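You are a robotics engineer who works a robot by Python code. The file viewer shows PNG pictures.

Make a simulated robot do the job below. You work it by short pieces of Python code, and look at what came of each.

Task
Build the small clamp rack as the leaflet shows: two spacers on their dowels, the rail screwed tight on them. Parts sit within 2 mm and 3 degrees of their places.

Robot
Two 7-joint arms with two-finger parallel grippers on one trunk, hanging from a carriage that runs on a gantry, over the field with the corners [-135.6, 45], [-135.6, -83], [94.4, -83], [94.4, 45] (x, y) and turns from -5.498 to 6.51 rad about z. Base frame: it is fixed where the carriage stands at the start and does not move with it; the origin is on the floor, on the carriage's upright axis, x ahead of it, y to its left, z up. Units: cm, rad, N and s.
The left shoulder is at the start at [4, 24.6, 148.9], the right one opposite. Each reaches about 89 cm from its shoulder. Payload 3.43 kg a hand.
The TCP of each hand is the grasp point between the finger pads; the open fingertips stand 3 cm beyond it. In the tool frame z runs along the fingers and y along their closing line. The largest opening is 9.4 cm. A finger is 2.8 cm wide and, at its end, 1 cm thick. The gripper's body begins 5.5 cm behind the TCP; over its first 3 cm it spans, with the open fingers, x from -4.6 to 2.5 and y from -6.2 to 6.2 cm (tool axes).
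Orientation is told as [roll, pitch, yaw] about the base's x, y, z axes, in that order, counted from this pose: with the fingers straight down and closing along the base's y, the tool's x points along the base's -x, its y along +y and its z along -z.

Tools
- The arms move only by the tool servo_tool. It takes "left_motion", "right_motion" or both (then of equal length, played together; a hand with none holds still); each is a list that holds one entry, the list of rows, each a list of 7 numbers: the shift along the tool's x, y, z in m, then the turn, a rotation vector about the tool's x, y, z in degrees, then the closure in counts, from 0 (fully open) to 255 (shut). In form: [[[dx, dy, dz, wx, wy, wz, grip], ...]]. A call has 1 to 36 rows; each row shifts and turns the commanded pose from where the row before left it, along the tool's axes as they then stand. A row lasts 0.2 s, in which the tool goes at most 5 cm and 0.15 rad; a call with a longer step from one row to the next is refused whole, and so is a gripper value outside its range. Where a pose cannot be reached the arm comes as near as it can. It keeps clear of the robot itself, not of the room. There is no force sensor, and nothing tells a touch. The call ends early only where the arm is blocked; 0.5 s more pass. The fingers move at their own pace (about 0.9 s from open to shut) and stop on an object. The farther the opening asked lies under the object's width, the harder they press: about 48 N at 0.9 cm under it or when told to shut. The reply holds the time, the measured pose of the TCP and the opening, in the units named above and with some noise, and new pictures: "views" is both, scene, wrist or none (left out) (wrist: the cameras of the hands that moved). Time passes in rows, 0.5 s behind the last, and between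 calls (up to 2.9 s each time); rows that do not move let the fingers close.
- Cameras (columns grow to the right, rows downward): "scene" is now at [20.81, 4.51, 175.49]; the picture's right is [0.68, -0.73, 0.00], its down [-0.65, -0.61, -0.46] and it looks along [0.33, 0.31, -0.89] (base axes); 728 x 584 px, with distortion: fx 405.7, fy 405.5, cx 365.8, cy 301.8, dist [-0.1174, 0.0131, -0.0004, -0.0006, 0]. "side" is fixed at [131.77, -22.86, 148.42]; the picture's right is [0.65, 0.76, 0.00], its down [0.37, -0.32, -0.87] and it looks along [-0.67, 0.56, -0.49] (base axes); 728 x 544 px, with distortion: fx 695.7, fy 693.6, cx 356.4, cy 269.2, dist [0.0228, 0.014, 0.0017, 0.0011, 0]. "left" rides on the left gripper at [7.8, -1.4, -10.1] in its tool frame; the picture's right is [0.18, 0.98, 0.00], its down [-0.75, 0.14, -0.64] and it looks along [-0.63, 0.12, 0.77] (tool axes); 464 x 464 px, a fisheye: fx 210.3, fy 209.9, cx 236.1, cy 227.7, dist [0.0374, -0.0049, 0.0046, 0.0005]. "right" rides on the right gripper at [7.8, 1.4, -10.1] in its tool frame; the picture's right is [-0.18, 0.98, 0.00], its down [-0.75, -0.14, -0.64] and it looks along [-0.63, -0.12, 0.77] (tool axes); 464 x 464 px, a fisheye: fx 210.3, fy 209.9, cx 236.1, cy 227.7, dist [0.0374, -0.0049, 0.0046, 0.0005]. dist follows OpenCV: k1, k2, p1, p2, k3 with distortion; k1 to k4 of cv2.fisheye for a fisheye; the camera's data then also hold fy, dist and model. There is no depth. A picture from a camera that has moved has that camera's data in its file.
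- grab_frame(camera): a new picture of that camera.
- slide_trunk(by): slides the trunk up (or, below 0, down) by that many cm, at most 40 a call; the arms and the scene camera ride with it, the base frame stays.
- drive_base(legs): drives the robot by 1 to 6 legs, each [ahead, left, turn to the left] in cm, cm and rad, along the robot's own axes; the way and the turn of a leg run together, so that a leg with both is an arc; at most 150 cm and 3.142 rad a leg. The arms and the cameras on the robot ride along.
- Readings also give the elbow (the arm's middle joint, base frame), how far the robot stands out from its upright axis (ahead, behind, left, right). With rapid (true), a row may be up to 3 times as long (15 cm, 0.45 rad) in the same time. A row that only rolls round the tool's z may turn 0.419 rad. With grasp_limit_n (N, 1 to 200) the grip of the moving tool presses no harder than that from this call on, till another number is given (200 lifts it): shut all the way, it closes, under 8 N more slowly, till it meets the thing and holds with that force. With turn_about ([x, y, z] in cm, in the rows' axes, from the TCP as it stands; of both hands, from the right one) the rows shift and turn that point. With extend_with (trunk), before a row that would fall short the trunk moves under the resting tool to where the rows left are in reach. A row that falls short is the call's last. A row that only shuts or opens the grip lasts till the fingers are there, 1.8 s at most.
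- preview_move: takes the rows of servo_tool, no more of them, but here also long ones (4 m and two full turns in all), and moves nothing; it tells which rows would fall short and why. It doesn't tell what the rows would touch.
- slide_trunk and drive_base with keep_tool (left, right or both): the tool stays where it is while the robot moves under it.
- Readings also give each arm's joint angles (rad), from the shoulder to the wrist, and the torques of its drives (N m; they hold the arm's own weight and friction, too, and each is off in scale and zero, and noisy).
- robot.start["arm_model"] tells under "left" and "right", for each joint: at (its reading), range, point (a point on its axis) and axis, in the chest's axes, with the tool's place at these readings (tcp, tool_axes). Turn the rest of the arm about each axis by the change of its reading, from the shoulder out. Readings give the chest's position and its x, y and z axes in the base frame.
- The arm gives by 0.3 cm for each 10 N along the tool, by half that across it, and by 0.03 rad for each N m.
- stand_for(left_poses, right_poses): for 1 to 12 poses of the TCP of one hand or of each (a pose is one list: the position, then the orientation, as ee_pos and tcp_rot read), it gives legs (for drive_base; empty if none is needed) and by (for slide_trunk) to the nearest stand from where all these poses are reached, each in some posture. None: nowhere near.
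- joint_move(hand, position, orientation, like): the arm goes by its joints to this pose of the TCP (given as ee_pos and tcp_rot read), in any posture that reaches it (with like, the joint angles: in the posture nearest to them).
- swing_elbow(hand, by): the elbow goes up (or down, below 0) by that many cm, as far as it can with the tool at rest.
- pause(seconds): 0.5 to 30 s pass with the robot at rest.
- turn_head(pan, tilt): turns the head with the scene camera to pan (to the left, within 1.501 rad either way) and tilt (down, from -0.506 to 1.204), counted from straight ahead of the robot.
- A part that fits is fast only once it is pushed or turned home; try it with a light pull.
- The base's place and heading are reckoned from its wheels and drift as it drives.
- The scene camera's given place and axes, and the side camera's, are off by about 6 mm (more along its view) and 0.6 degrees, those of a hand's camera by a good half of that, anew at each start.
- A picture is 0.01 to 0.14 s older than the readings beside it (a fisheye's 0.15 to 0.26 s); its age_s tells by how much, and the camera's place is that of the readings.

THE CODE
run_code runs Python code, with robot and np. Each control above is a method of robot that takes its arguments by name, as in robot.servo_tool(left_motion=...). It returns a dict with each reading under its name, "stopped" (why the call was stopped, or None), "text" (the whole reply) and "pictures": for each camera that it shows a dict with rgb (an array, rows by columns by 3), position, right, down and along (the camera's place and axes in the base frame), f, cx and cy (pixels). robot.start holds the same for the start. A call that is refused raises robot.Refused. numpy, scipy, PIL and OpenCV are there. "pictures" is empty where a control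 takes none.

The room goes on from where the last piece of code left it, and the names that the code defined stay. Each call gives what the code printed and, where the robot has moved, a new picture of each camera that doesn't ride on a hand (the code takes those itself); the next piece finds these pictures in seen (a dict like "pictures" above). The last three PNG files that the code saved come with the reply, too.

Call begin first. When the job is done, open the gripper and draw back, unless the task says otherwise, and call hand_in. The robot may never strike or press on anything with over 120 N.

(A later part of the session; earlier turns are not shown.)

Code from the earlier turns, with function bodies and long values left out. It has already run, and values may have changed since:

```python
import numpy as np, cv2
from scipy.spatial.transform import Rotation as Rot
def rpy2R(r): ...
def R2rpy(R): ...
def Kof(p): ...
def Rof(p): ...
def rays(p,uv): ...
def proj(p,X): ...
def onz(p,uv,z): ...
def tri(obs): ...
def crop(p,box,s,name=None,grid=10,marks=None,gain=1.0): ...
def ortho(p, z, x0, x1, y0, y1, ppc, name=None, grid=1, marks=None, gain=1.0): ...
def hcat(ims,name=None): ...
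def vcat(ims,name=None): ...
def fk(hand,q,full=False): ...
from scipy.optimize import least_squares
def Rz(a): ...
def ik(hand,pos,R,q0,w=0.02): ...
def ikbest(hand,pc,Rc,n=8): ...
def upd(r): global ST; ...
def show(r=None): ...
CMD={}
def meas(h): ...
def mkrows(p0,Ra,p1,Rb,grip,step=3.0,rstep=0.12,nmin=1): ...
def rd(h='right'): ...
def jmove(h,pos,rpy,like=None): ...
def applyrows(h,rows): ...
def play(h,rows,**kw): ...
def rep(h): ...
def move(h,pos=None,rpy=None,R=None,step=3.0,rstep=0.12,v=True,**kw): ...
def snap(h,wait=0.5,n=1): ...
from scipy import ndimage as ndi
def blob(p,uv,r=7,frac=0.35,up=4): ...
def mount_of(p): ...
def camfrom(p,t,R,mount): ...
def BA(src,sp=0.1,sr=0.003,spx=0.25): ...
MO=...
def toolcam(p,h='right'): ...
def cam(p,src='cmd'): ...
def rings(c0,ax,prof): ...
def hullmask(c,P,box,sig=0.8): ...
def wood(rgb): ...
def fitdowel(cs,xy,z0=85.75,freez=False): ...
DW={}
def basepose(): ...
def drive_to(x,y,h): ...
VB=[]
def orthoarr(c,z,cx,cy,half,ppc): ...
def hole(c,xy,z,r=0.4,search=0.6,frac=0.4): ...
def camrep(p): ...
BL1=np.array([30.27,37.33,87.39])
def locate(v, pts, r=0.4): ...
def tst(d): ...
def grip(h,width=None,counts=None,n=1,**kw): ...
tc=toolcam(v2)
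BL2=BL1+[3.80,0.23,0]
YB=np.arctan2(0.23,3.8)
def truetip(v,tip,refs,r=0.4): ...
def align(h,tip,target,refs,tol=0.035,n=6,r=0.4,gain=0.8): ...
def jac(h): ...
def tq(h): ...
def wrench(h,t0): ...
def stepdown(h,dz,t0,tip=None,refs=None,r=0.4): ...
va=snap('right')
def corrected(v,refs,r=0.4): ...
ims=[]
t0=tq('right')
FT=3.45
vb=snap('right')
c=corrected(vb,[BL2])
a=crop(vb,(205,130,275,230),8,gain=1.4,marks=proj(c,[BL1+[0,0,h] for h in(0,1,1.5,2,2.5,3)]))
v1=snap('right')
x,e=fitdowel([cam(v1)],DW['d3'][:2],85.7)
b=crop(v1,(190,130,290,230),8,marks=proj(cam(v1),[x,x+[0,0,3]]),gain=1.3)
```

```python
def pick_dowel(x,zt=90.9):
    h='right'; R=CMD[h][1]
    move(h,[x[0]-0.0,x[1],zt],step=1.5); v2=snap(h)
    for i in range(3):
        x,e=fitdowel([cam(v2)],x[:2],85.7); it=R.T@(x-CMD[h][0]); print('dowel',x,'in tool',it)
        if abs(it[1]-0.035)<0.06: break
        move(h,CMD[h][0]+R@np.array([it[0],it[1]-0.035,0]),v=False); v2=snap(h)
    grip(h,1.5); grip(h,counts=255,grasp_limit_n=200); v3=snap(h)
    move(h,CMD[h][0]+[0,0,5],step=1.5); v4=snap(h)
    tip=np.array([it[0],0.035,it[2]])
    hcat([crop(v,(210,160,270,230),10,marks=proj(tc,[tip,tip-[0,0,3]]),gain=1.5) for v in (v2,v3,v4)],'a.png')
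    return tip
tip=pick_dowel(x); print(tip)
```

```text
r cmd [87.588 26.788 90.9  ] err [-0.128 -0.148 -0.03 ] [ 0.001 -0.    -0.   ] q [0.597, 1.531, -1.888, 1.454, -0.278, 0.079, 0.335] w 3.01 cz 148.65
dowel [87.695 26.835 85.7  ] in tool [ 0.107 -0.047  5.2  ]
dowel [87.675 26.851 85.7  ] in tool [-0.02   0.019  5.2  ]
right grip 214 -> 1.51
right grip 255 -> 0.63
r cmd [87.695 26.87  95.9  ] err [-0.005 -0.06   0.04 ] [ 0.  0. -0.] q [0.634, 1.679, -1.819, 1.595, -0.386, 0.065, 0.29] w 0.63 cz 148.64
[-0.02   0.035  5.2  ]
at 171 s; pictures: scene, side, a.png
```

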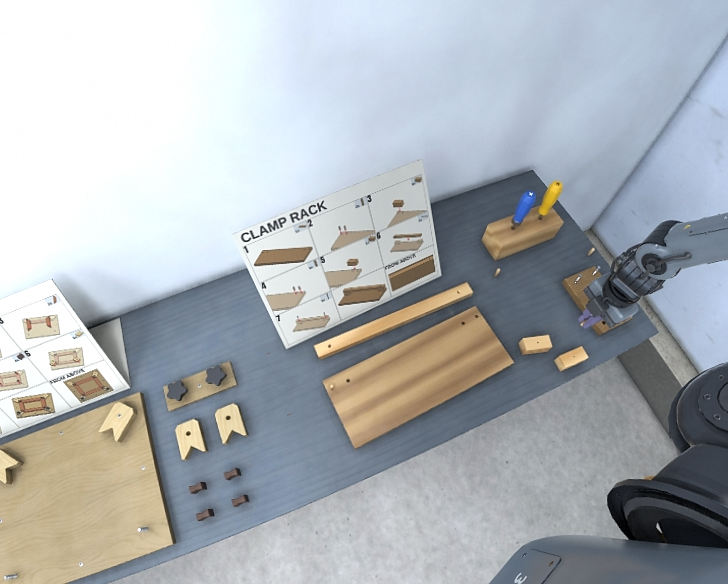

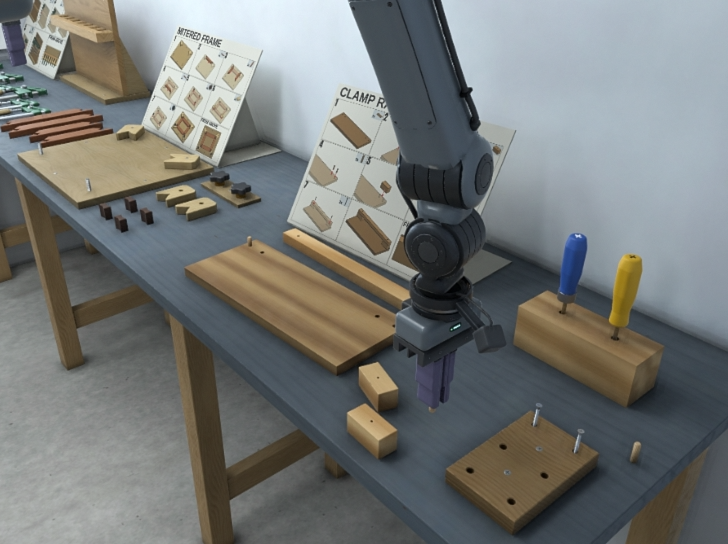

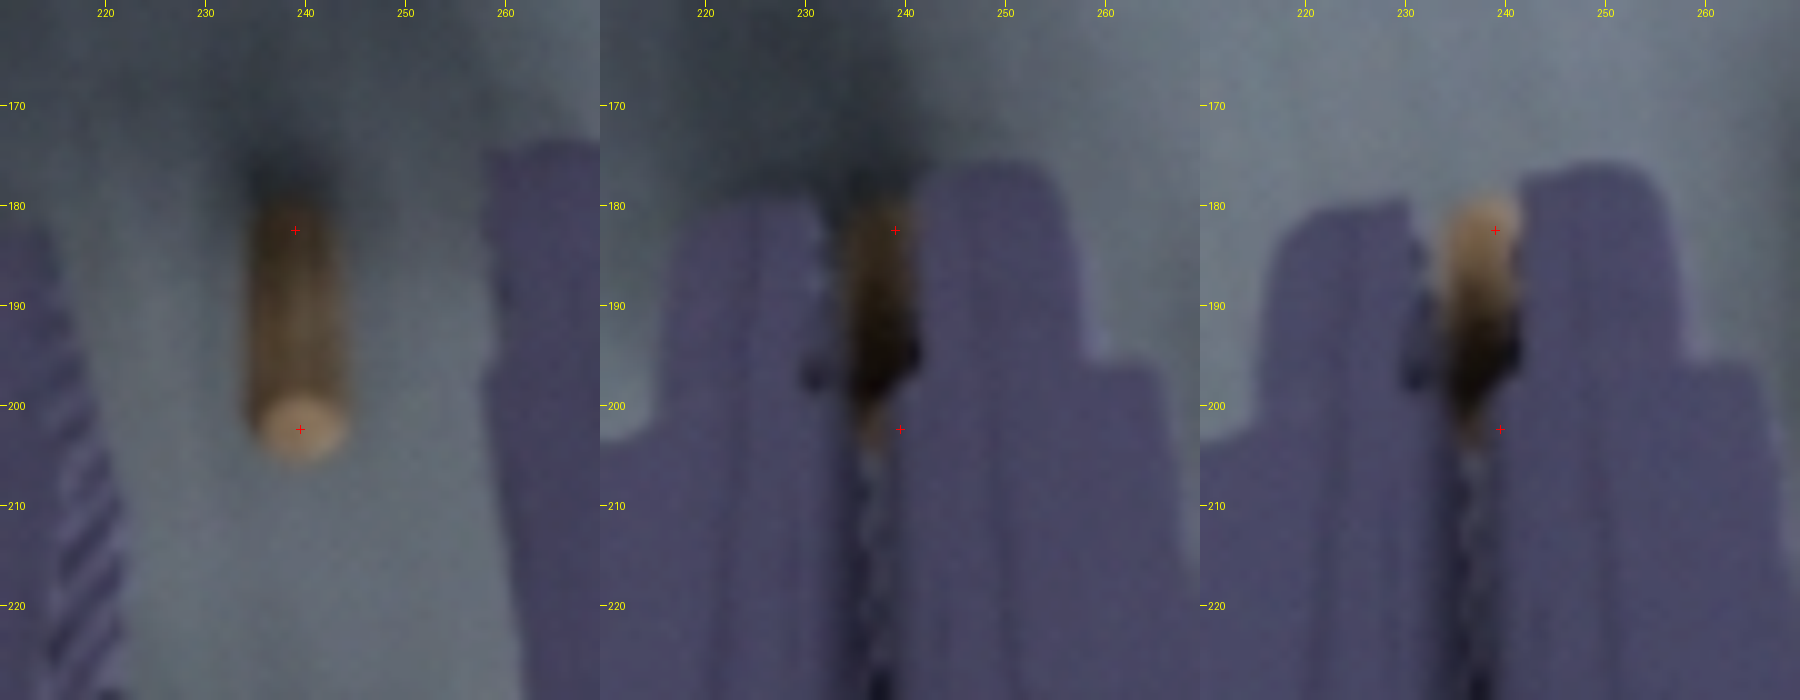

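```python
def gripmask(v):
    c=toolcam(v,v['hand']); w=v['w']/2; m=np.zeros((464,464),np.uint8)
    for s in(-1,1):
        for (z0,z1,t,hx) in((0.3,3.6,1.25,1.6),(-6,0.7,2.1,1.8)):
            P=np.array([(x,s*y,z) for x in(-hx,hx) for y in(w-0.3,w+t) for z in np.linspace(z0,z1,4)])
            cv2.fillConvexPoly(m,cv2.convexHull(proj(c,P).astype(np.float32)).astype(np.int32),1)
    P=np.array([(-0.0+x,y,-5.3) for x in(2.6,-4.6) for y in np.linspace(-7,7,15)])
    cv2.fillConvexPoly(m,cv2.convexHull(np.vstack([proj(c,P),[[60,464],[420,464]]]).astype(np.float32)).astype(np.int32),1)
    Y,X=np.mgrid[:464,:464]; m[np.hypot(X-232,Y-232)>238]=1; m[:3]=1; m[-3:]=1; m[:,:3]=1; m[:,-3:]=1
    return cv2.dilate(m,np.ones((5,5),np.uint8))>0
def edgepts(c,A,B,nrm,mask,L=0.6,seg=0.8,minstep=12):
    # points of the edge near A-B; nrm points outward (from wood to not wood). returns image points
    A=np.asarray(A,float);B=np.asarray(B,float); n=max(1,int(np.linalg.norm(B-A)/seg)); d=(B-A)/n
    s=np.arange(-L,L+1e-6,0.02); out=[]
    img=c['rgb'].astype(np.float32); g=img[...,0]*0.75+img[...,1]*0.25
    for i in range(n):
        t=np.linspace(i,i+1,7)
        P=A+t[:,None,None]*d+s[None,:,None]*np.asarray(nrm)
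        uv=proj(c,P.reshape(-1,3)).reshape(7,-1,2).astype(np.float32)
        if uv.min()<1 or uv.max()>462: continue
        if mask[uv[...,1].round().astype(int),uv[...,0].round().astype(int)].any(): continue
        pr=cv2.remap(g,uv[...,0],uv[...,1],cv2.INTER_CUBIC).mean(0)
        gr=-np.gradient(ndi.gaussian_filter1d(pr,2.5)); k=gr.argmax()
        if k<6 or k>len(s)-7 or pr[max(0,k-10)]-pr[min(len(s)-1,k+10)]<minstep: continue
        w=np.clip(gr[k-6:k+7]-0.5*gr[k],0,None); o=(w*s[k-6:k+7]).sum()/w.sum()
        out.append(proj(c,A+(i+0.5)*d+o*np.asarray(nrm))[0])
    return np.array(out).reshape(-1,2)
def fitrect(v,ctr,th,Lx,Ly,z,free=(0,1,2),c=None,L=0.6,sides=(0,1,2,3),maxd=99,mask=None,verbose=False,sigz=0.12,margin=0.3):
    # rectangle on plane z; params x,y,th,z,Lx,Ly
    c=c or cam(v); mask=gripmask(v) if mask is None else mask; x=np.array([ctr[0],ctr[1],th,z,Lx,Ly],float); x00=x.copy()
    for rnd in range(2):
        u=np.array([np.cos(x[2]),np.sin(x[2]),0]); w=np.array([-u[1],u[0],0]); C=np.array([x[0],x[1],x[3]]); E=[]
        for k,(n,t,hn,ht) in enumerate(((u,w,x[4],x[5]),(w,u,x[5],x[4]),(-u,w,x[4],x[5]),(-w,u,x[5],x[4]))):
            if k not in sides: E.append(np.zeros((0,2))); continue
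            e=edgepts(c,C+n*hn/2-t*(ht/2-margin),C+n*hn/2+t*(ht/2-margin),n,mask,L if rnd==0 else 0.3)
            if len(e): e=e[np.linalg.norm(onz(c,e,x[3])[:,:2]-v['cmd'][0][:2],axis=1)<maxd]
            E.append(e)
        def f(y):
            xx=x.copy(); xx[list(free)]=y; u=np.array([np.cos(xx[2]),np.sin(xx[2])]); w=np.array([-u[1],u[0]]); o=[]
            for e,n,hn in zip(E,(u,w,-u,-w),(xx[4],xx[5],xx[4],xx[5])):
                if len(e): o.append(((onz(c,e,xx[3])[:,:2]-xx[:2])@n-hn/2)/0.03)
            return np.r_[np.concatenate(o),(xx-x00)/[2,2,0.1,sigz,1,1]]
        s=least_squares(f,x[list(free)],loss='cauchy',f_scale=1.5); x[list(free)]=s.x
    if verbose: print('   n',[len(e) for e in E],'mad %.3f'%(np.median(np.abs(s.fun[:-6]))*0.03))
    return x
def bpt(B,u,v,dz=0): # u from left end, v from back edge
    e=np.array([np.cos(B[2]),np.sin(B[2])]); w=np.array([-e[1],e[0]])
    return np.r_[B[:2]+e*(u-B[4]/2)+w*(B[5]/2-v),B[3]+dz]
B0=np.array([49.3,33.0,YB,87.39,40,16])
for v in VB:
    B=fitrect(v,B0[:2],YB,40,16,87.39,free=(0,1,2,5),verbose=True,maxd=22); print(B,hole(cam(v),BL1,87.39)[:2]-bpt(B,1.3,2.5)[:2],hole(cam(v),BL2,87.39)[:2]-bpt(B,5.1,2.5)[:2])
tip=np.array([-0.02,0.015,5.2])
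move('right',[84,30,99],v=False)
move('right',[BL2[0],BL2[1],99],[0,0,np.pi+YB])
move('right',[BL2[0],BL2[1],94.9],step=1.5); v=snap('right')
B=fitrect(v,B0[:2],YB,40,16,87.39,free=(0,1,2,5),verbose=True,maxd=22); print(B,hole(cam(v),BL2,87.39),hole(cam(v),BL2,87.39)[:2]-bpt(B,5.1,2.5)[:2])
im=v['rgb'].copy(); im[gripmask(v)]//=2; crop(im,(0,0,464,464),2,'a.png',grid=0)
```

```text
n [0, 24, 9, 18] mad 0.006
[49.057 33.05   0.061 87.39  40.    16.025] [-0.011 -0.018] [ 0.01  -0.009]
   n [0, 19, 11, 12] mad 0.005
[49.133 33.101  0.062 87.39  40.    16.13 ] [ 0.    -0.026] [ 0.033 -0.034]
   n [0, 14, 19, 7] mad 0.003
[49.238 33.001  0.059 87.39  40.    16.006] [-0.01  -0.018] [ 0.001 -0.015]
   n [0, 26, 19, 16] mad 0.011
[49.233 32.956  0.06  87.39  40.    16.037] [ 0.01 -0.02] [ 0.021 -0.02 ]
   n [0, 20, 19, 18] mad 0.005
[49.324 32.946  0.059 87.39  40.    16.08 ] [-0.009 -0.033] [ 0.008 -0.03 ]
r cmd [34.07 37.56 99.  ] err [0.18 0.01 0.  ] [ 0.004 -0.004 -0.003] q [1.054, 0.628, -1.6, 1.641, -1.251, -0.438, 1.234] w 0.63 cz 149.13
r cmd [34.07 37.56 94.9 ] err [-0.24  0.12 -0.03] [ 0.002 -0.003 -0.002] q [0.997, 0.59, -1.627, 1.529, -1.154, -0.456, 1.143] w 0.63 cz 149.13
   n [0, 17, 11, 18] mad 0.003
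[49.181 32.89   0.066 87.39  40.    16.058] [33.972 37.414  0.798] [ 0.021 -0.016]
at 177 s; pictures: scene, side, a.png
```

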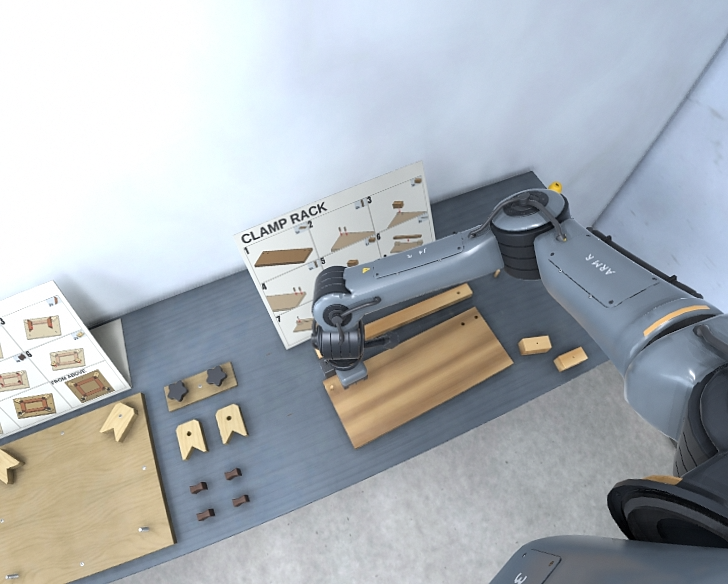

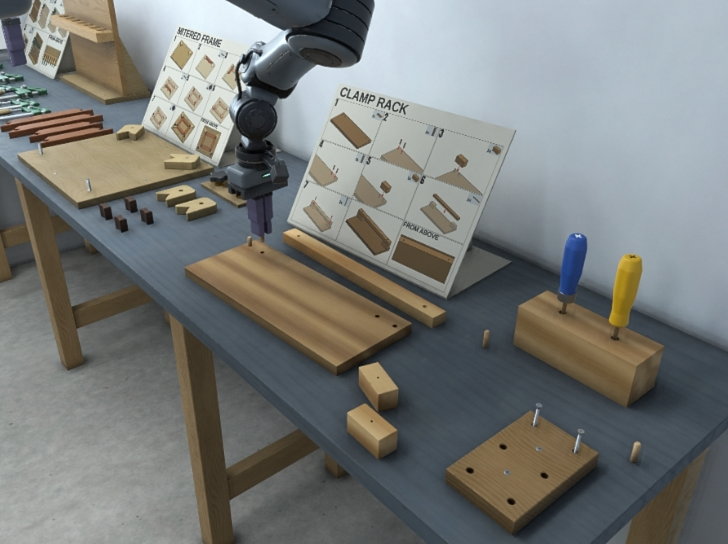

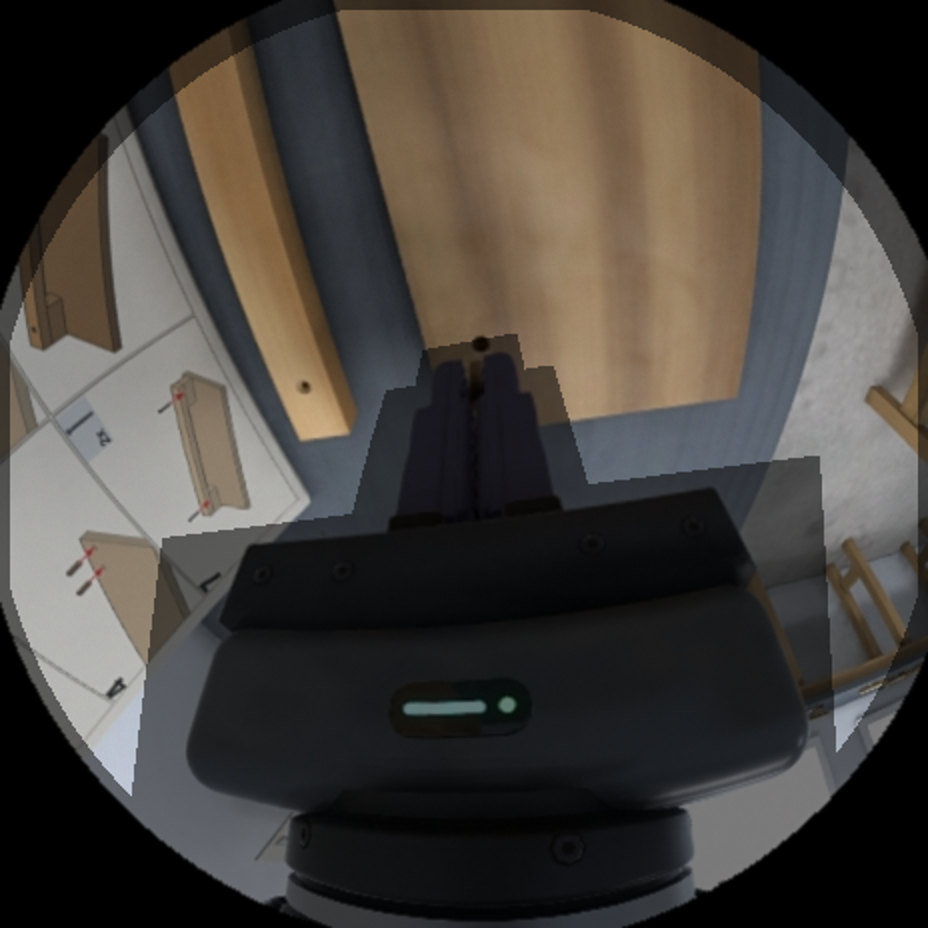

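```python
BD=B.copy(); BD[5]=16.04; BD[4]=40.04
def board(v,sides=(0,1,2,3),verbose=False):
    global BD
    B=fitrect(v,BD[:2],BD[2],40.04,16.04,87.39,free=(0,1,2,3),maxd=22,sides=sides,verbose=verbose,sigz=0.5); BD=B; return B
def tipoff(v,tip,u,vv,dz=0):
    B=board(v); t,R=v['cmd']; return t+R@np.asarray(tip)-bpt(B,u+0.02,vv+0.02,dz),B
def alignB(h,tip,u,vv,height=None,dz=0,tol=0.035,n=6,gain=0.8):
    for i in range(n):
        v=snap(h); d,B=tipoff(v,tip,u,vv,dz); print('  off',d,'th %.4f'%B[2])
        ez=0 if height is None else d[2]-height
        if np.hypot(*d[:2])<tol and abs(ez)<0.15: break
        if i<n-1: move(h,CMD[h][0]-np.r_[d[:2]*(gain if np.hypot(*d[:2])<0.2 else 1),ez if abs(ez)>0.1 else 0],v=False,step=1.0)
    return v,d
def insert_dowel(tip,u):
    h='right'
    alignB(h,tip,u,2.5,tol=0.1)
    v,d=alignB(h,tip,u,2.5,height=0.35); t0=tq(h); ims=[crop(v,(215,160,265,230),6,gain=1.6)]
    for i in range(8):
        v,w=stepdown(h,0.25,t0); d,B=tipoff(v,tip,u,2.5); print('     off',d); ims.append(crop(v,(215,160,265,230),6,gain=1.6))
        if d[2]<-1.25 or w[2]<-25 or (d[2]>-0.15 and w[2]<-10): break
    hcat(ims,'a.png'); return d
d=insert_dowel(tip,5.1)
```

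```text
off [0.055 0.137 2.296] th 0.0653
  off [0.014 0.037 2.292] th 0.0653
  off [0.015 0.043 2.295] th 0.0654
  off [ 0.065 -0.027  0.419] th 0.0659
  off [-0.063 -0.066  0.427] th 0.0656
  off [-0.034  0.012  0.418] th 0.0653
  off [ 0.074 -0.023  0.42 ] th 0.0657
  off [0.016 0.115 0.42 ] th 0.0657
cmdz 92.71 meas err [-0.081 -0.039  0.075] F [-0.2  0.8 -1.1 -0.2 -0.1  0. ] w 0.63
     off [0.009 0.078 0.199]
cmdz 92.46 meas err [-0.101 -0.039  0.075] F [-0.4  0.5 -1.1 -0.2 -0.2  0. ] w 0.63
     off [ 0.009  0.071 -0.013]
cmdz 92.21 meas err [-0.011  0.011  0.035] F [ 0.   0.1 -2.6  0.3  0.4  0.1] w 0.63
     off [-0.047  0.009 -0.233]
cmdz 91.96 meas err [-0.151  0.011  0.295] F [-1.1  1.2 -5.9  0.1 -0.   0.1] w 0.63
     off [-0.038  0.022 -0.329]
cmdz 91.71 meas err [0.059 0.081 0.235] F [-5.   2.3 -7.6 -0.  -0.5 -0. ] w 0.63
     off [ 0.069  0.031 -0.635]
cmdz 91.46 meas err [0.039 0.041 0.215] F [ -5.2   2.3 -10.   -0.2  -0.5   0.1] w 0.63
     off [ 0.204  0.038 -0.796]
cmdz 91.21 meas err [-0.021  0.061  0.245] F [-3.2  2.6 -9.6 -0.1 -0.4  0.1] w 0.63
     off [ 0.144  0.027 -1.04 ]
cmdz 90.96 meas err [-0.071  0.061  0.485] F [ -2.7   1.9 -14.5   0.1  -0.1   0. ] w 0.63
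     off [ 0.067  0.025 -1.113]
at 192 s; pictures: scene, side
```

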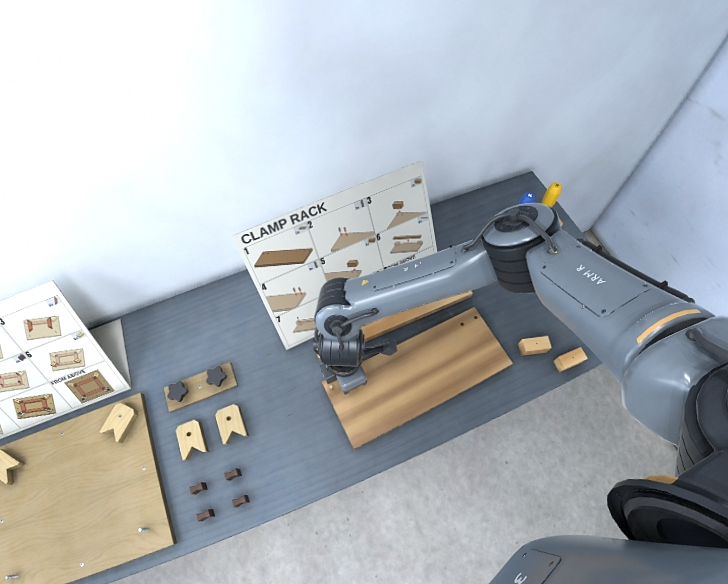

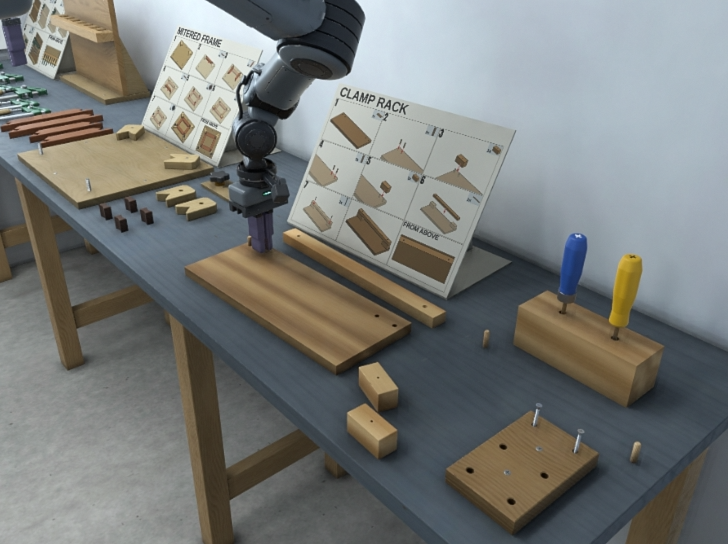

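```python
def press_dowel(u,fmax=36):
    h='right'; ftip=np.array([0,0.02,FT])
    p,_=meas(h); move(h,[CMD[h][0][0],CMD[h][0][1],p[2]],v=False)
    grip(h,3.0); move(h,[CMD[h][0][0],CMD[h][0][1],94.0],v=False); va=snap(h)
    B=board(va); a=crop(va,(205,150,275,220),8,gain=1.4,marks=proj(cam(va),[bpt(B,u+0.02,2.52,k) for k in(0,1,1.5,2,2.5,3)]))
    grip(h,counts=255); alignB(h,ftip,u,2.5,tol=0.08,n=3); t0=tq(h)
    move(h,[CMD[h][0][0],CMD[h][0][1],93.3],v=False)
    for i in range(10):
        v,w=stepdown(h,0.35,t0); d,B=tipoff(v,ftip,u,2.5); print('     fingertip over board',d)
        if w[2]<-fmax or CMD[h][0][2]<90.9: break
    move(h,[CMD[h][0][0],CMD[h][0][1],94.0],step=1.5,v=False); grip(h,3.0); va=snap(h)
    B=board(va); b=crop(va,(205,150,275,220),8,gain=1.4,marks=proj(cam(va),[bpt(B,u+0.02,2.52,k) for k in(0,1,1.5,2,2.5,3)]))
    hcat([a,b],'b.png')
press_dowel(5.1)
```

```text
right grip 174 -> 3.0
right grip 255 -> 0.01
  off [ 0.202 -0.037  3.224] th 0.0633
  off [-0.019 -0.048  3.221] th 0.0633
cmdz 92.95 meas err [ 0.051  0.084 -0.05 ] F [-0.7 -0.3 -0.   0.1 -0.3 -0. ] w 0.01
     fingertip over board [-0.038 -0.065  2.18 ]
cmdz 92.60 meas err [-0.209  0.024  0.24 ] F [-1.5  0.9 -9.5 -0.1 -0.3 -0. ] w 0.01
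     fingertip over board [-0.182 -0.009  2.125]
cmdz 92.25 meas err [-0.119  0.024  0.54 ] F [ -3.2   4.8 -17.   -0.4  -0.6  -0. ] w 0.01
     fingertip over board [-0.196  0.141  1.407]
cmdz 91.90 meas err [-0.189  0.084  0.77 ] F [ -3.4   4.9 -21.6  -0.1  -0.3   0. ] w 0.01
     fingertip over board [-0.199  0.178  1.056]
cmdz 91.55 meas err [-0.209  0.124  1.09 ] F [ -3.5   5.8 -28.2  -0.1  -0.2  -0. ] w 0.01
     fingertip over board [-0.225  0.324  0.71 ]
cmdz 91.20 meas err [-0.239  0.304  1.28 ] F [ -6.2   6.7 -38.6  -0.2  -0.2  -0. ] w 0.01
     fingertip over board [-0.233  0.472  0.36 ]
right grip 174 -> 2.99
at 206 s; pictures: scene, side, b.png
```

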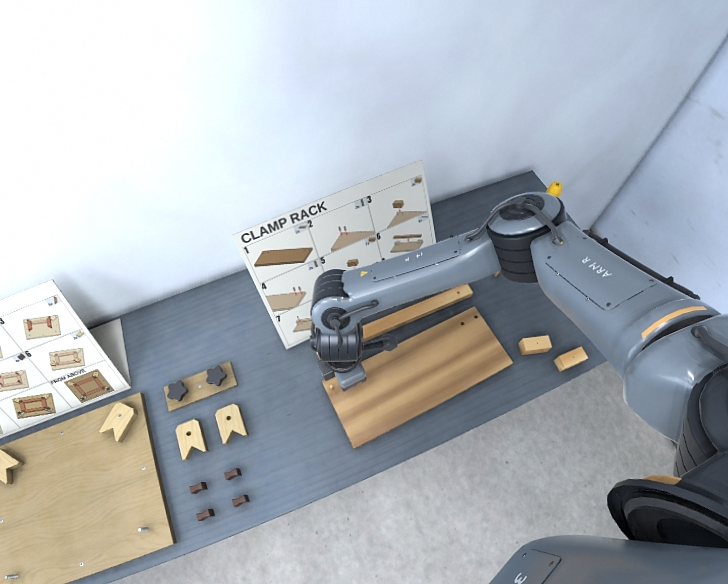

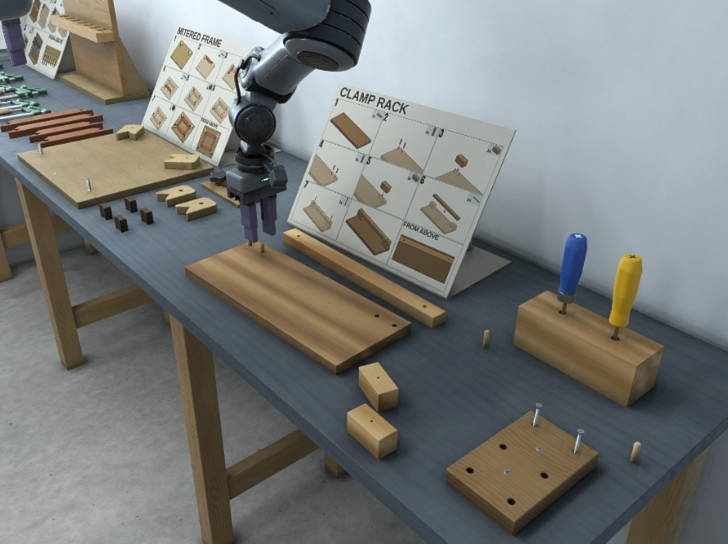

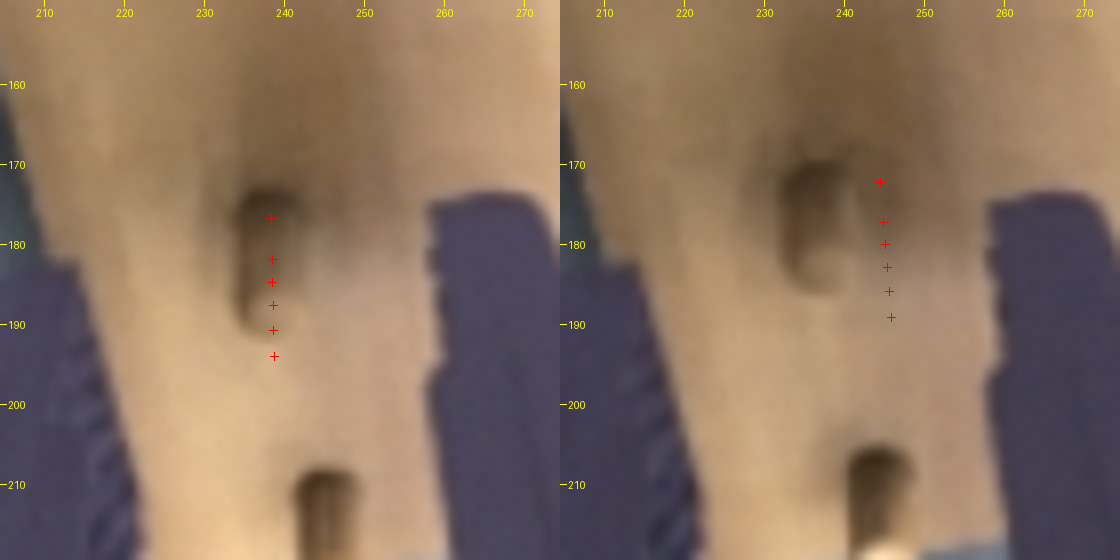

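```python
def bestpose(v):
    t=(v['meas'][0]+camrep(v)[0])/2
    Rc=v['cmd'][1]; Rm=Rot.from_matrix([v['meas'][1],camrep(v)[1]]).mean().as_matrix()
    dv=Rot.from_matrix(Rm@Rc.T).as_rotvec()
    R=Rot.from_rotvec(dv*(0.5 if np.linalg.norm(dv)<0.008 else 1)).as_matrix()@Rc
    return t,R
_snap=snap
def snap(h,wait=0.5):
    p=_snap(h,wait)
    if h in('left','right'): p['best']=bestpose(p)
    return p
def cam(p,src='best'):
    if src not in p: p['best']=bestpose(p)
    t,R=p[src]; return camfrom(p,t,R,MO[p['hand']])
def tipoff(v,tip,u,vv,dz=0):
    B=board(v); t,R=v['best']; return t+R@np.asarray(tip)-bpt(B,u+0.02,vv+0.02,dz),B
BD=np.array([49.18,32.9,0.064,87.39,40.04,16.04])
v=snap('right'); print(board(v,verbose=True))
move('right',[35,36,99],v=False); grip('right',5.5)
move('right',[70,28,99],[0,0,np.pi-0.285]); move('right',[72,29.3,95],step=1.5); v0=snap('right')
S=fitrect(v0,(76.6,27.94),-0.285,6.4,3.0,88.73,free=(0,1,2,4,5),verbose=True,L=0.5); print(S,hole(cam(v0),S,88.73,r=0.15))
move('right',[S[0],S[1],95],step=1.5); v1=snap('right')
S1=fitrect(v1,S[:2],S[2],6.4,3.0,88.73,free=(0,1,2,4,5),verbose=True,L=0.4); print(S1,hole(cam(v1),S,88.73,r=0.15))
hcat([crop(v,(160,60,320,240),5) for v in(v0,v1)],'a.png')
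```

```text
n [0, 17, 9, 17] mad 0.003
[48.939 32.995  0.063 87.336 40.04  16.04 ]
right grip 106 -> 5.47
r cmd [70. 28. 99.] err [-0.26  0.04 -0.07] [ 0.001 -0.    -0.004] q [0.724, 1.613, -1.658, 2.011, -0.677, -0.319, 0.876] w 5.47 cz 148.95
r cmd [72.  29.3 95. ] err [-0.27 -0.14 -0.13] [-0.002 -0.002 -0.004] q [0.675, 1.531, -1.686, 1.848, -0.585, -0.265, 0.81] w 5.47 cz 148.95
   n [2, 7, 2, 7] mad 0.002
[76.528 27.948 -0.288 88.73   6.352  2.995] [76.496 27.948  0.35 ]
r cmd [76.528 27.948 95.   ] err [-0.088 -0.008  0.01 ] [-0.001  0.    -0.004] q [0.632, 1.592, -1.71, 1.796, -0.503, -0.182, 0.728] w 5.47 cz 148.95
   n [3, 7, 3, 7] mad 0.002
[76.579 27.857 -0.287 88.73   6.361  3.005] [76.565 27.861  0.344]
at 214 s; pictures: scene, side, a.png
```

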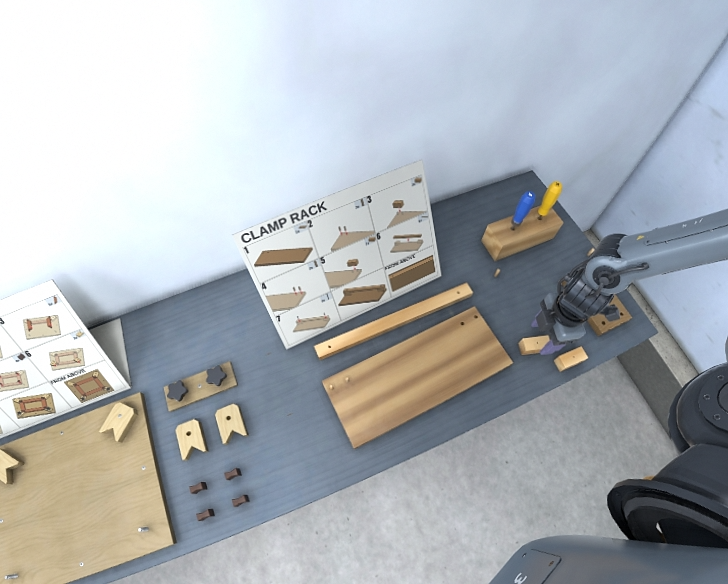

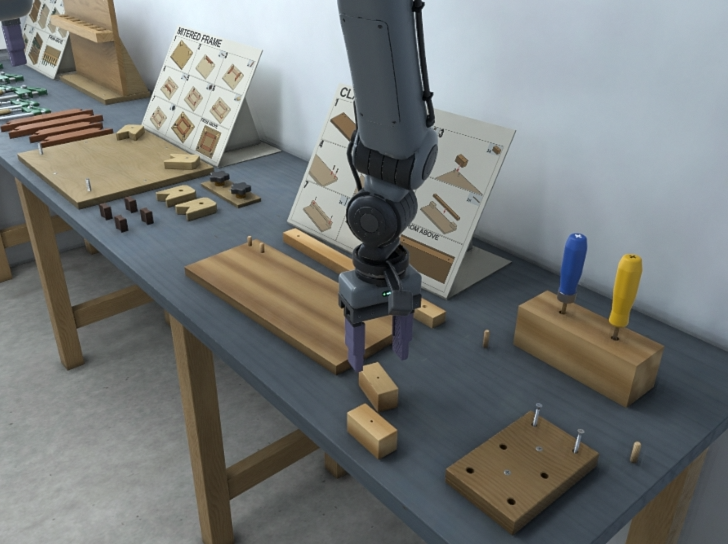

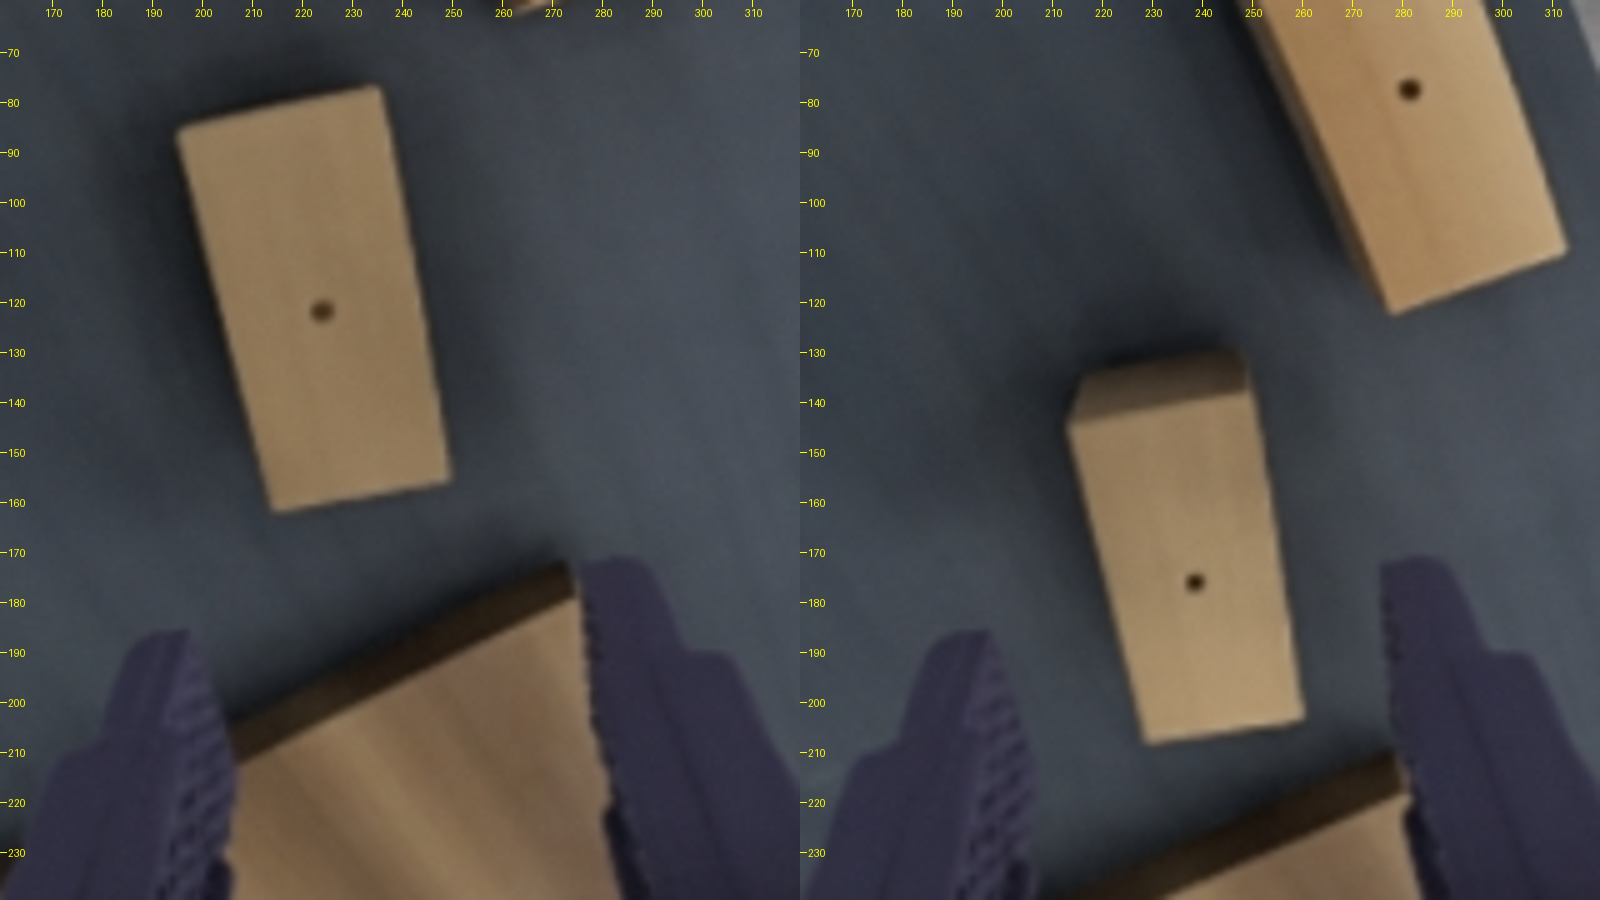

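```python
def intool(v,P): t,R=v['best']; return R.T@(np.asarray(P)-t)
def pick_spacer(S):
    h='right'
    move(h,[S[0],S[1],90.3],[0,0,np.pi+S[2]],step=1.5); v2=snap(h)
    for i in range(3):
        S2=fitrect(v2,S[:2],S[2],6.38,3.01,88.73,free=(0,1,2,3),verbose=True,L=0.4,sigz=0.1); it=intool(v2,S2[[0,1,3]]); print(S2,'in tool',it,intool(v2,np.r_[hole(cam(v2),S2,S2[3],r=0.15)[:2],S2[3]]))
        if abs(it[1]-0.02)<0.08 and abs(it[0])<0.15: break
        move(h,CMD[h][0]+CMD[h][1]@np.array([it[0],it[1]-0.02,0]),v=False); v2=snap(h)
    grip(h,3.7); grip(h,counts=255); v3=snap(h)
    move(h,CMD[h][0]+[0,0,6],step=1.5); v4=snap(h)
    for v in(v3,v4):
        tc=toolcam(v); b=blob(v,proj(tc,it)[0],r=7)[0]; P=onz(tc,[b],it[2])[0]; print('pilot in tool',P)
    pts=[P+[x,y,z] for x in(-3.2,3.2) for y in(-1.5,1.5) for z in(0,3)]
    hcat([crop(v,(195,130,285,260),6,marks=proj(tc,pts+[P]),gain=1.3) for v in (v2,v3,v4)],'a.png')
    return P
PS=pick_spacer(S1)
```

```text
r cmd [76.579 27.857 90.3  ] err [-0.069 -0.157  0.07 ] [-0.002 -0.002 -0.002] q [0.574, 1.471, -1.74, 1.667, -0.414, -0.171, 0.726] w 5.47 cz 148.95
   n [3, 2, 3, 7] mad 0.004
[76.626 27.948 -0.286 88.71   6.38   3.01 ] in tool [ 0.052 -0.25   1.631] [ 0.039 -0.243  1.631]
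   n [3, 3, 3, 7] mad 0.010
[76.614 27.953 -0.287 88.824  6.38   3.01 ] in tool [0.018 0.062 1.67 ] [0.002 0.071 1.67 ]
right grip 155 -> 3.69
right grip 255 -> 2.87
r cmd [76.705 28.101 96.3  ] err [-0.265 -0.121  0.07 ] [-0.002 -0.002 -0.002] q [0.618, 1.627, -1.67, 1.833, -0.531, -0.182, 0.731] w 2.87 cz 148.95
pilot in tool [-0.008  0.043  1.67 ]
pilot in tool [-0.001  0.051  1.67 ]
at 220 s; pictures: scene, side, a.png
```

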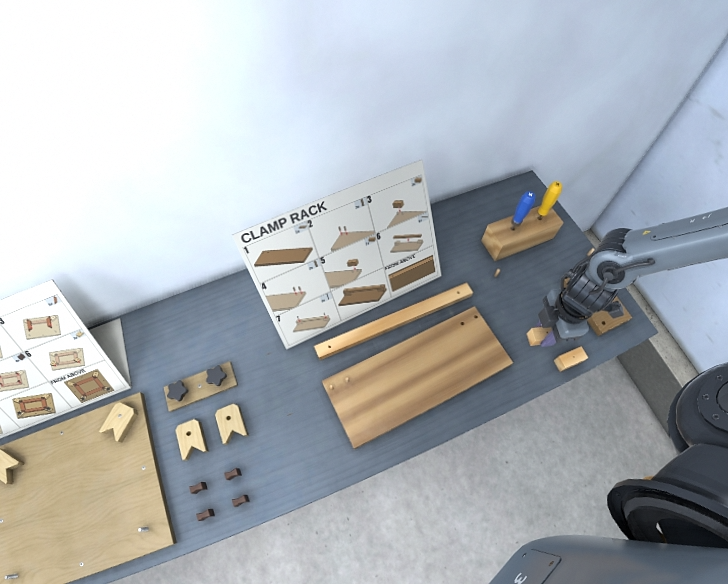

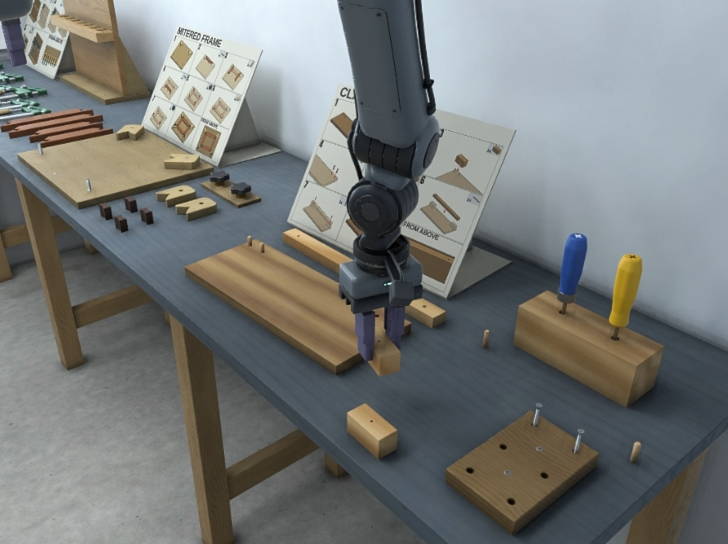

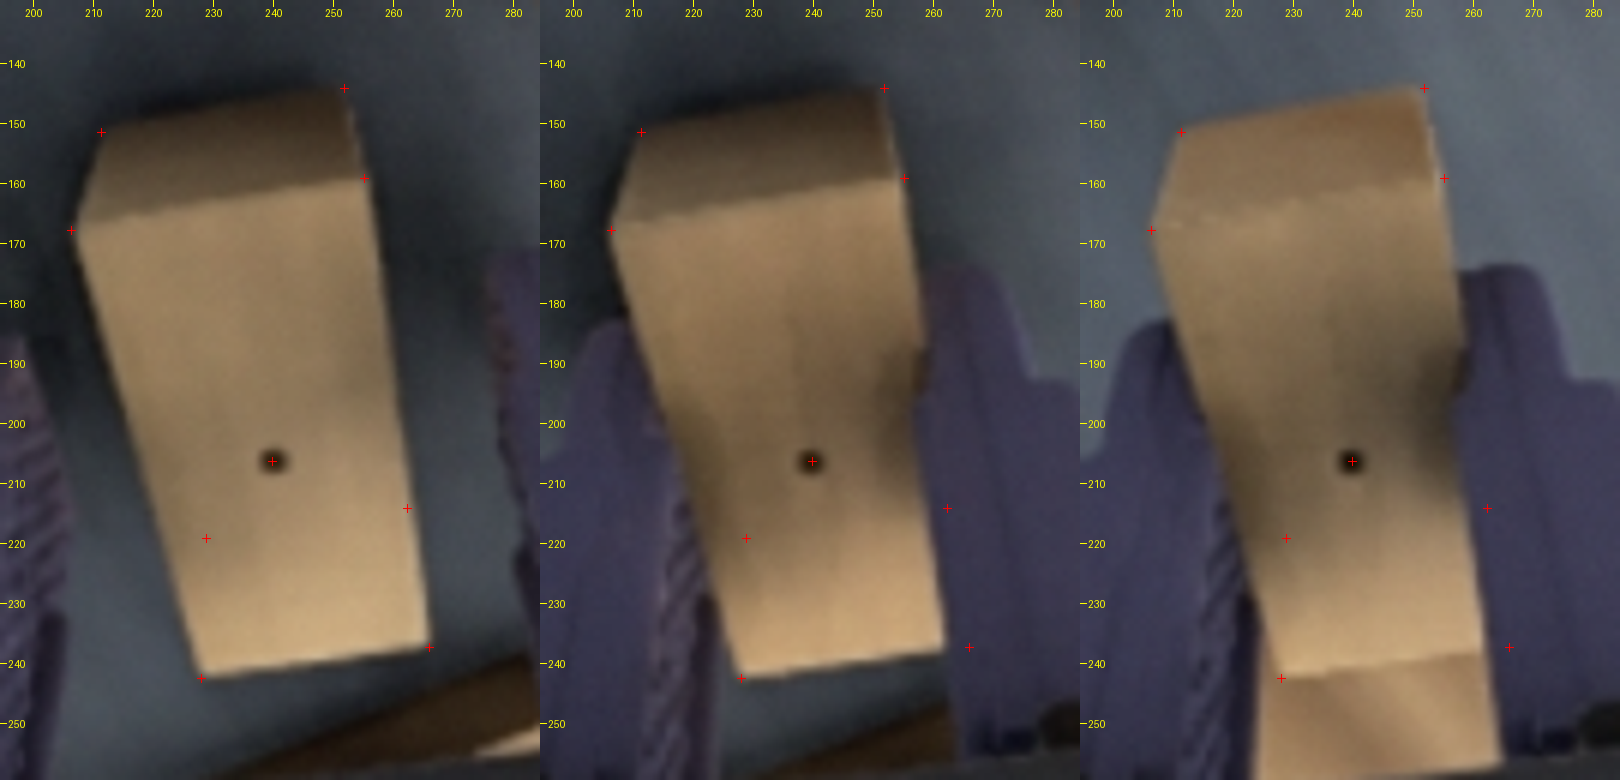

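```python
HELD=[]
_gripmask=gripmask
def gripmask(v):
    m=_gripmask(v).astype(np.uint8); c=toolcam(v,v['hand'])
    for P in HELD: cv2.fillConvexPoly(m,cv2.convexHull(proj(c,P).astype(np.float32)).astype(np.int32),1)
    return m>0
def boxpts(c,hx,hy,z0,z1): return np.array([(c[0]+x,c[1]+y,z) for x in np.linspace(-hx,hx,5) for y in(-hy,hy) for z in(z0,z1)])
HELD=[boxpts(PS,3.5,1.8,1.5,4.8)]
tip=np.array([0.0,0.04,4.67])
move('right',[72,30,99],v=False)
P=bpt(BD,3.2,2.5)
move('right',[P[0],P[1],99],[0,0,np.pi+BD[2]]); move('right',[P[0],P[1],96],step=1.5)
v=snap('right'); print(board(v,verbose=True)); a=crop(v,(150,100,330,280),4,gain=1.2)
v,d=alignB('right',tip,3.2,2.5,height=2.15,tol=0.04)
s=snap('side',0)
hcat([a,crop(s,(225,205,285,265),12,gain=1.3)],'a.png')
```

```text
r cmd [31.806 37.45  99.   ] err [-0.176 -0.08  -0.01 ] [ 0.003 -0.005 -0.005] q [1.031, 0.562, -1.55, 1.593, -1.295, -0.457, 1.25] w 2.87 cz 148.95
r cmd [31.806 37.45  96.   ] err [-0.086  0.09  -0.05 ] [ 0.002 -0.004 -0.006] q [0.99, 0.538, -1.571, 1.511, -1.22, -0.473, 1.176] w 2.87 cz 148.96
   n [0, 15, 9, 16] mad 0.003
[49.068 33.076  0.065 87.291 40.04  16.04 ]
  off [-0.226 -0.022  4.006] th 0.0652
  off [ 0.03  -0.099  2.105] th 0.0649
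  off [-0.044  0.045  2.114] th 0.0657
  off [-0.036  0.036  2.102] th 0.0648
  off [ 0.074 -0.002  2.088] th 0.0647
  off [-0.063 -0.057  2.201] th 0.0662
at 231 s; pictures: scene, side, a.png
```

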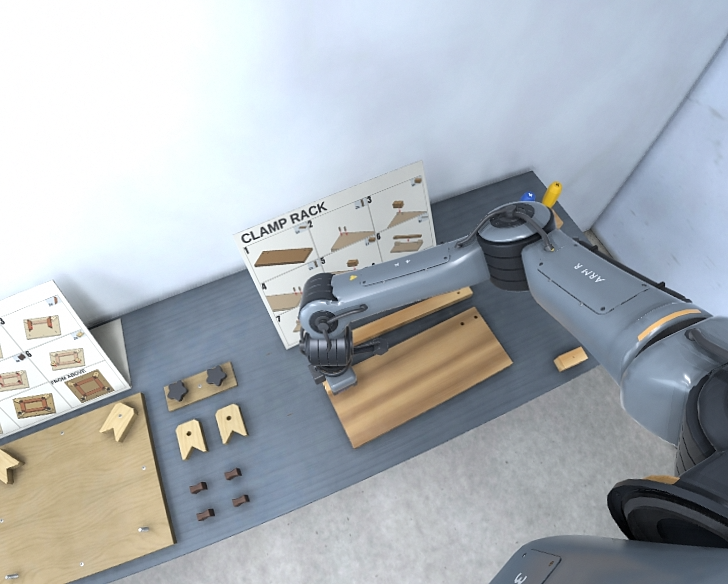

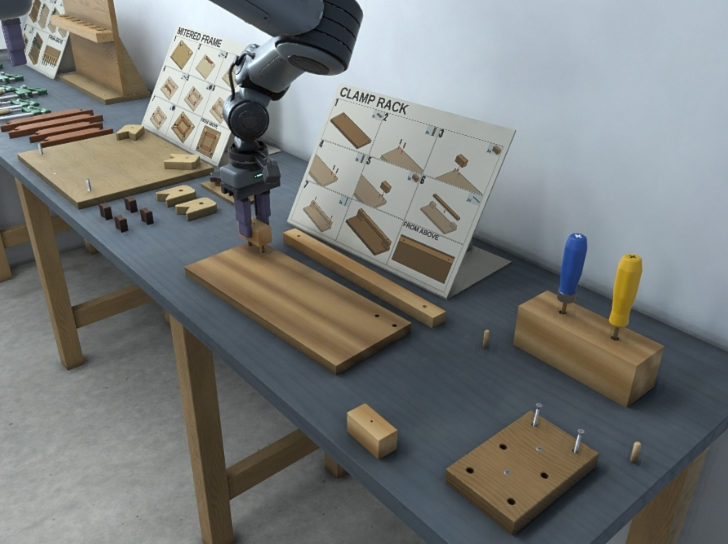

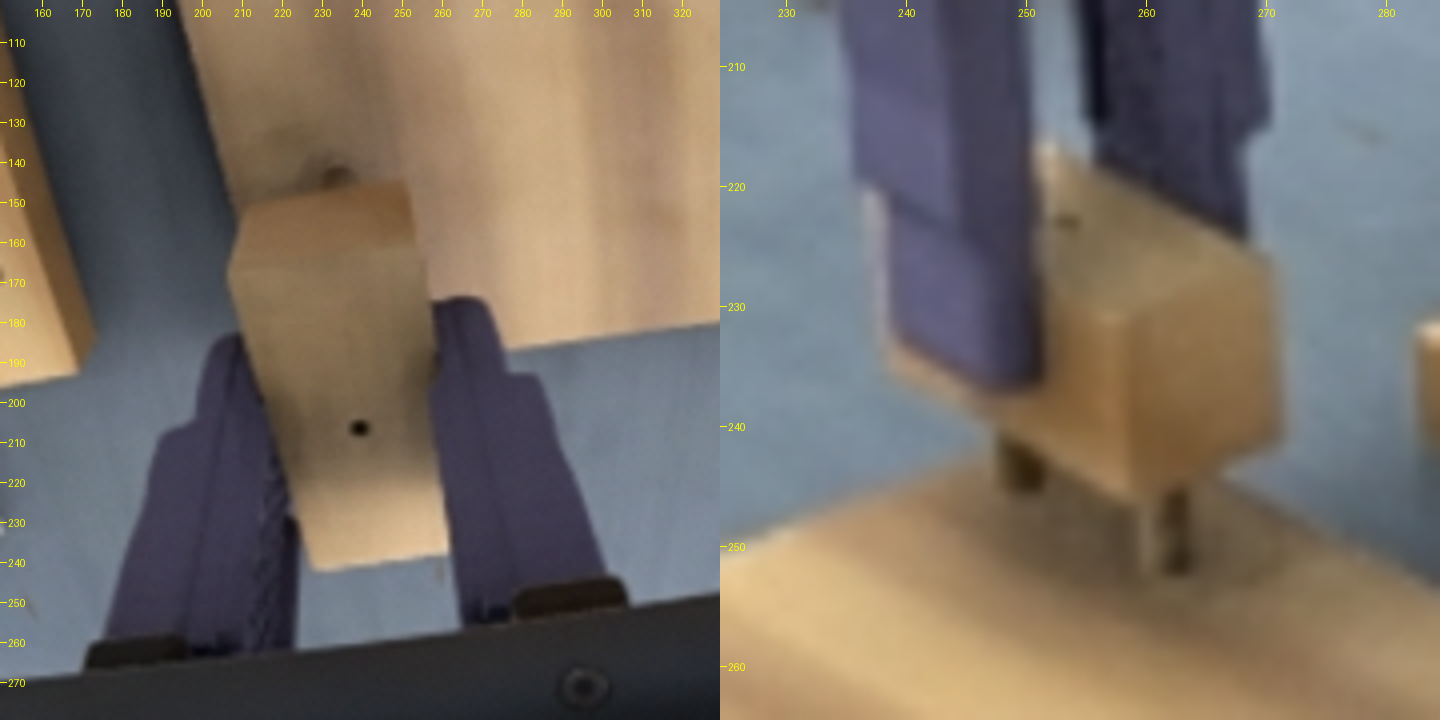

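```python
def relyaw(v,B): 
    R=v['best'][1]; return (np.arctan2(R[1,0],R[0,0])-B[2]+np.pi/2)%np.pi-np.pi/2
def seat(tip,u,nmax=12,dz=0.25,fmax=30,zentry=1.55,zstop=0.0,t0=None):
    h='right'; t0=tq(h) if t0 is None else t0; v=snap(h); d,B=tipoff(v,tip,u,2.5)
    for i in range(nmax):
        if d[2]>zentry+0.2: CMDc=CMD[h][0]-np.r_[0.4*d[:2],0]
        else: CMDc=CMD[h][0]
        move(h,CMDc-[0,0,dz],v=False); v=snap(h); w=wrench(h,t0); d,B=tipoff(v,tip,u,2.5)
        b=blob(v,proj(toolcam(v),tip-[0,0,3])[0],r=7)
        print('cmdz %.2f'%CMD[h][0][2],'off',d,'yaw %.4f'%relyaw(v,B),'F',np.round(w[:3],1),'lag %.2f'%(v['best'][0][2]-CMD[h][0][2]),'pilot',b[0] if b else None)
        if w[2]<-fmax or (d[2]>zentry-0.1 and w[2]<-10) or d[2]<zstop: break
    return v,t0
v,t0=seat(tip,3.2)
s=snap('side',0)
hcat([crop(v,(150,100,330,280),4,gain=1.2),crop(s,(225,205,285,265),12,gain=1.3)],'a.png')
```

```text
cmdz 93.89 off [-0.036 -0.041  1.898] yaw -0.0055 F [-0.1 -0.4  0.5] lag 0.03 pilot [239.535 206.624]
cmdz 93.64 off [-0.063 -0.029  1.713] yaw -0.0003 F [-0.5  0.1 -3. ] lag 0.11 pilot [239.528 206.644]
cmdz 93.39 off [-0.084 -0.042  1.64 ] yaw 0.0007 F [-0.1  2.3 -7.3] lag 0.26 pilot [239.567 206.59 ]
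cmdz 93.14 off [-0.067 -0.036  1.576] yaw -0.0000 F [ -1.    3.5 -10.7] lag 0.37 pilot [239.577 206.622]
at 235 s; pictures: scene, side, a.png
```

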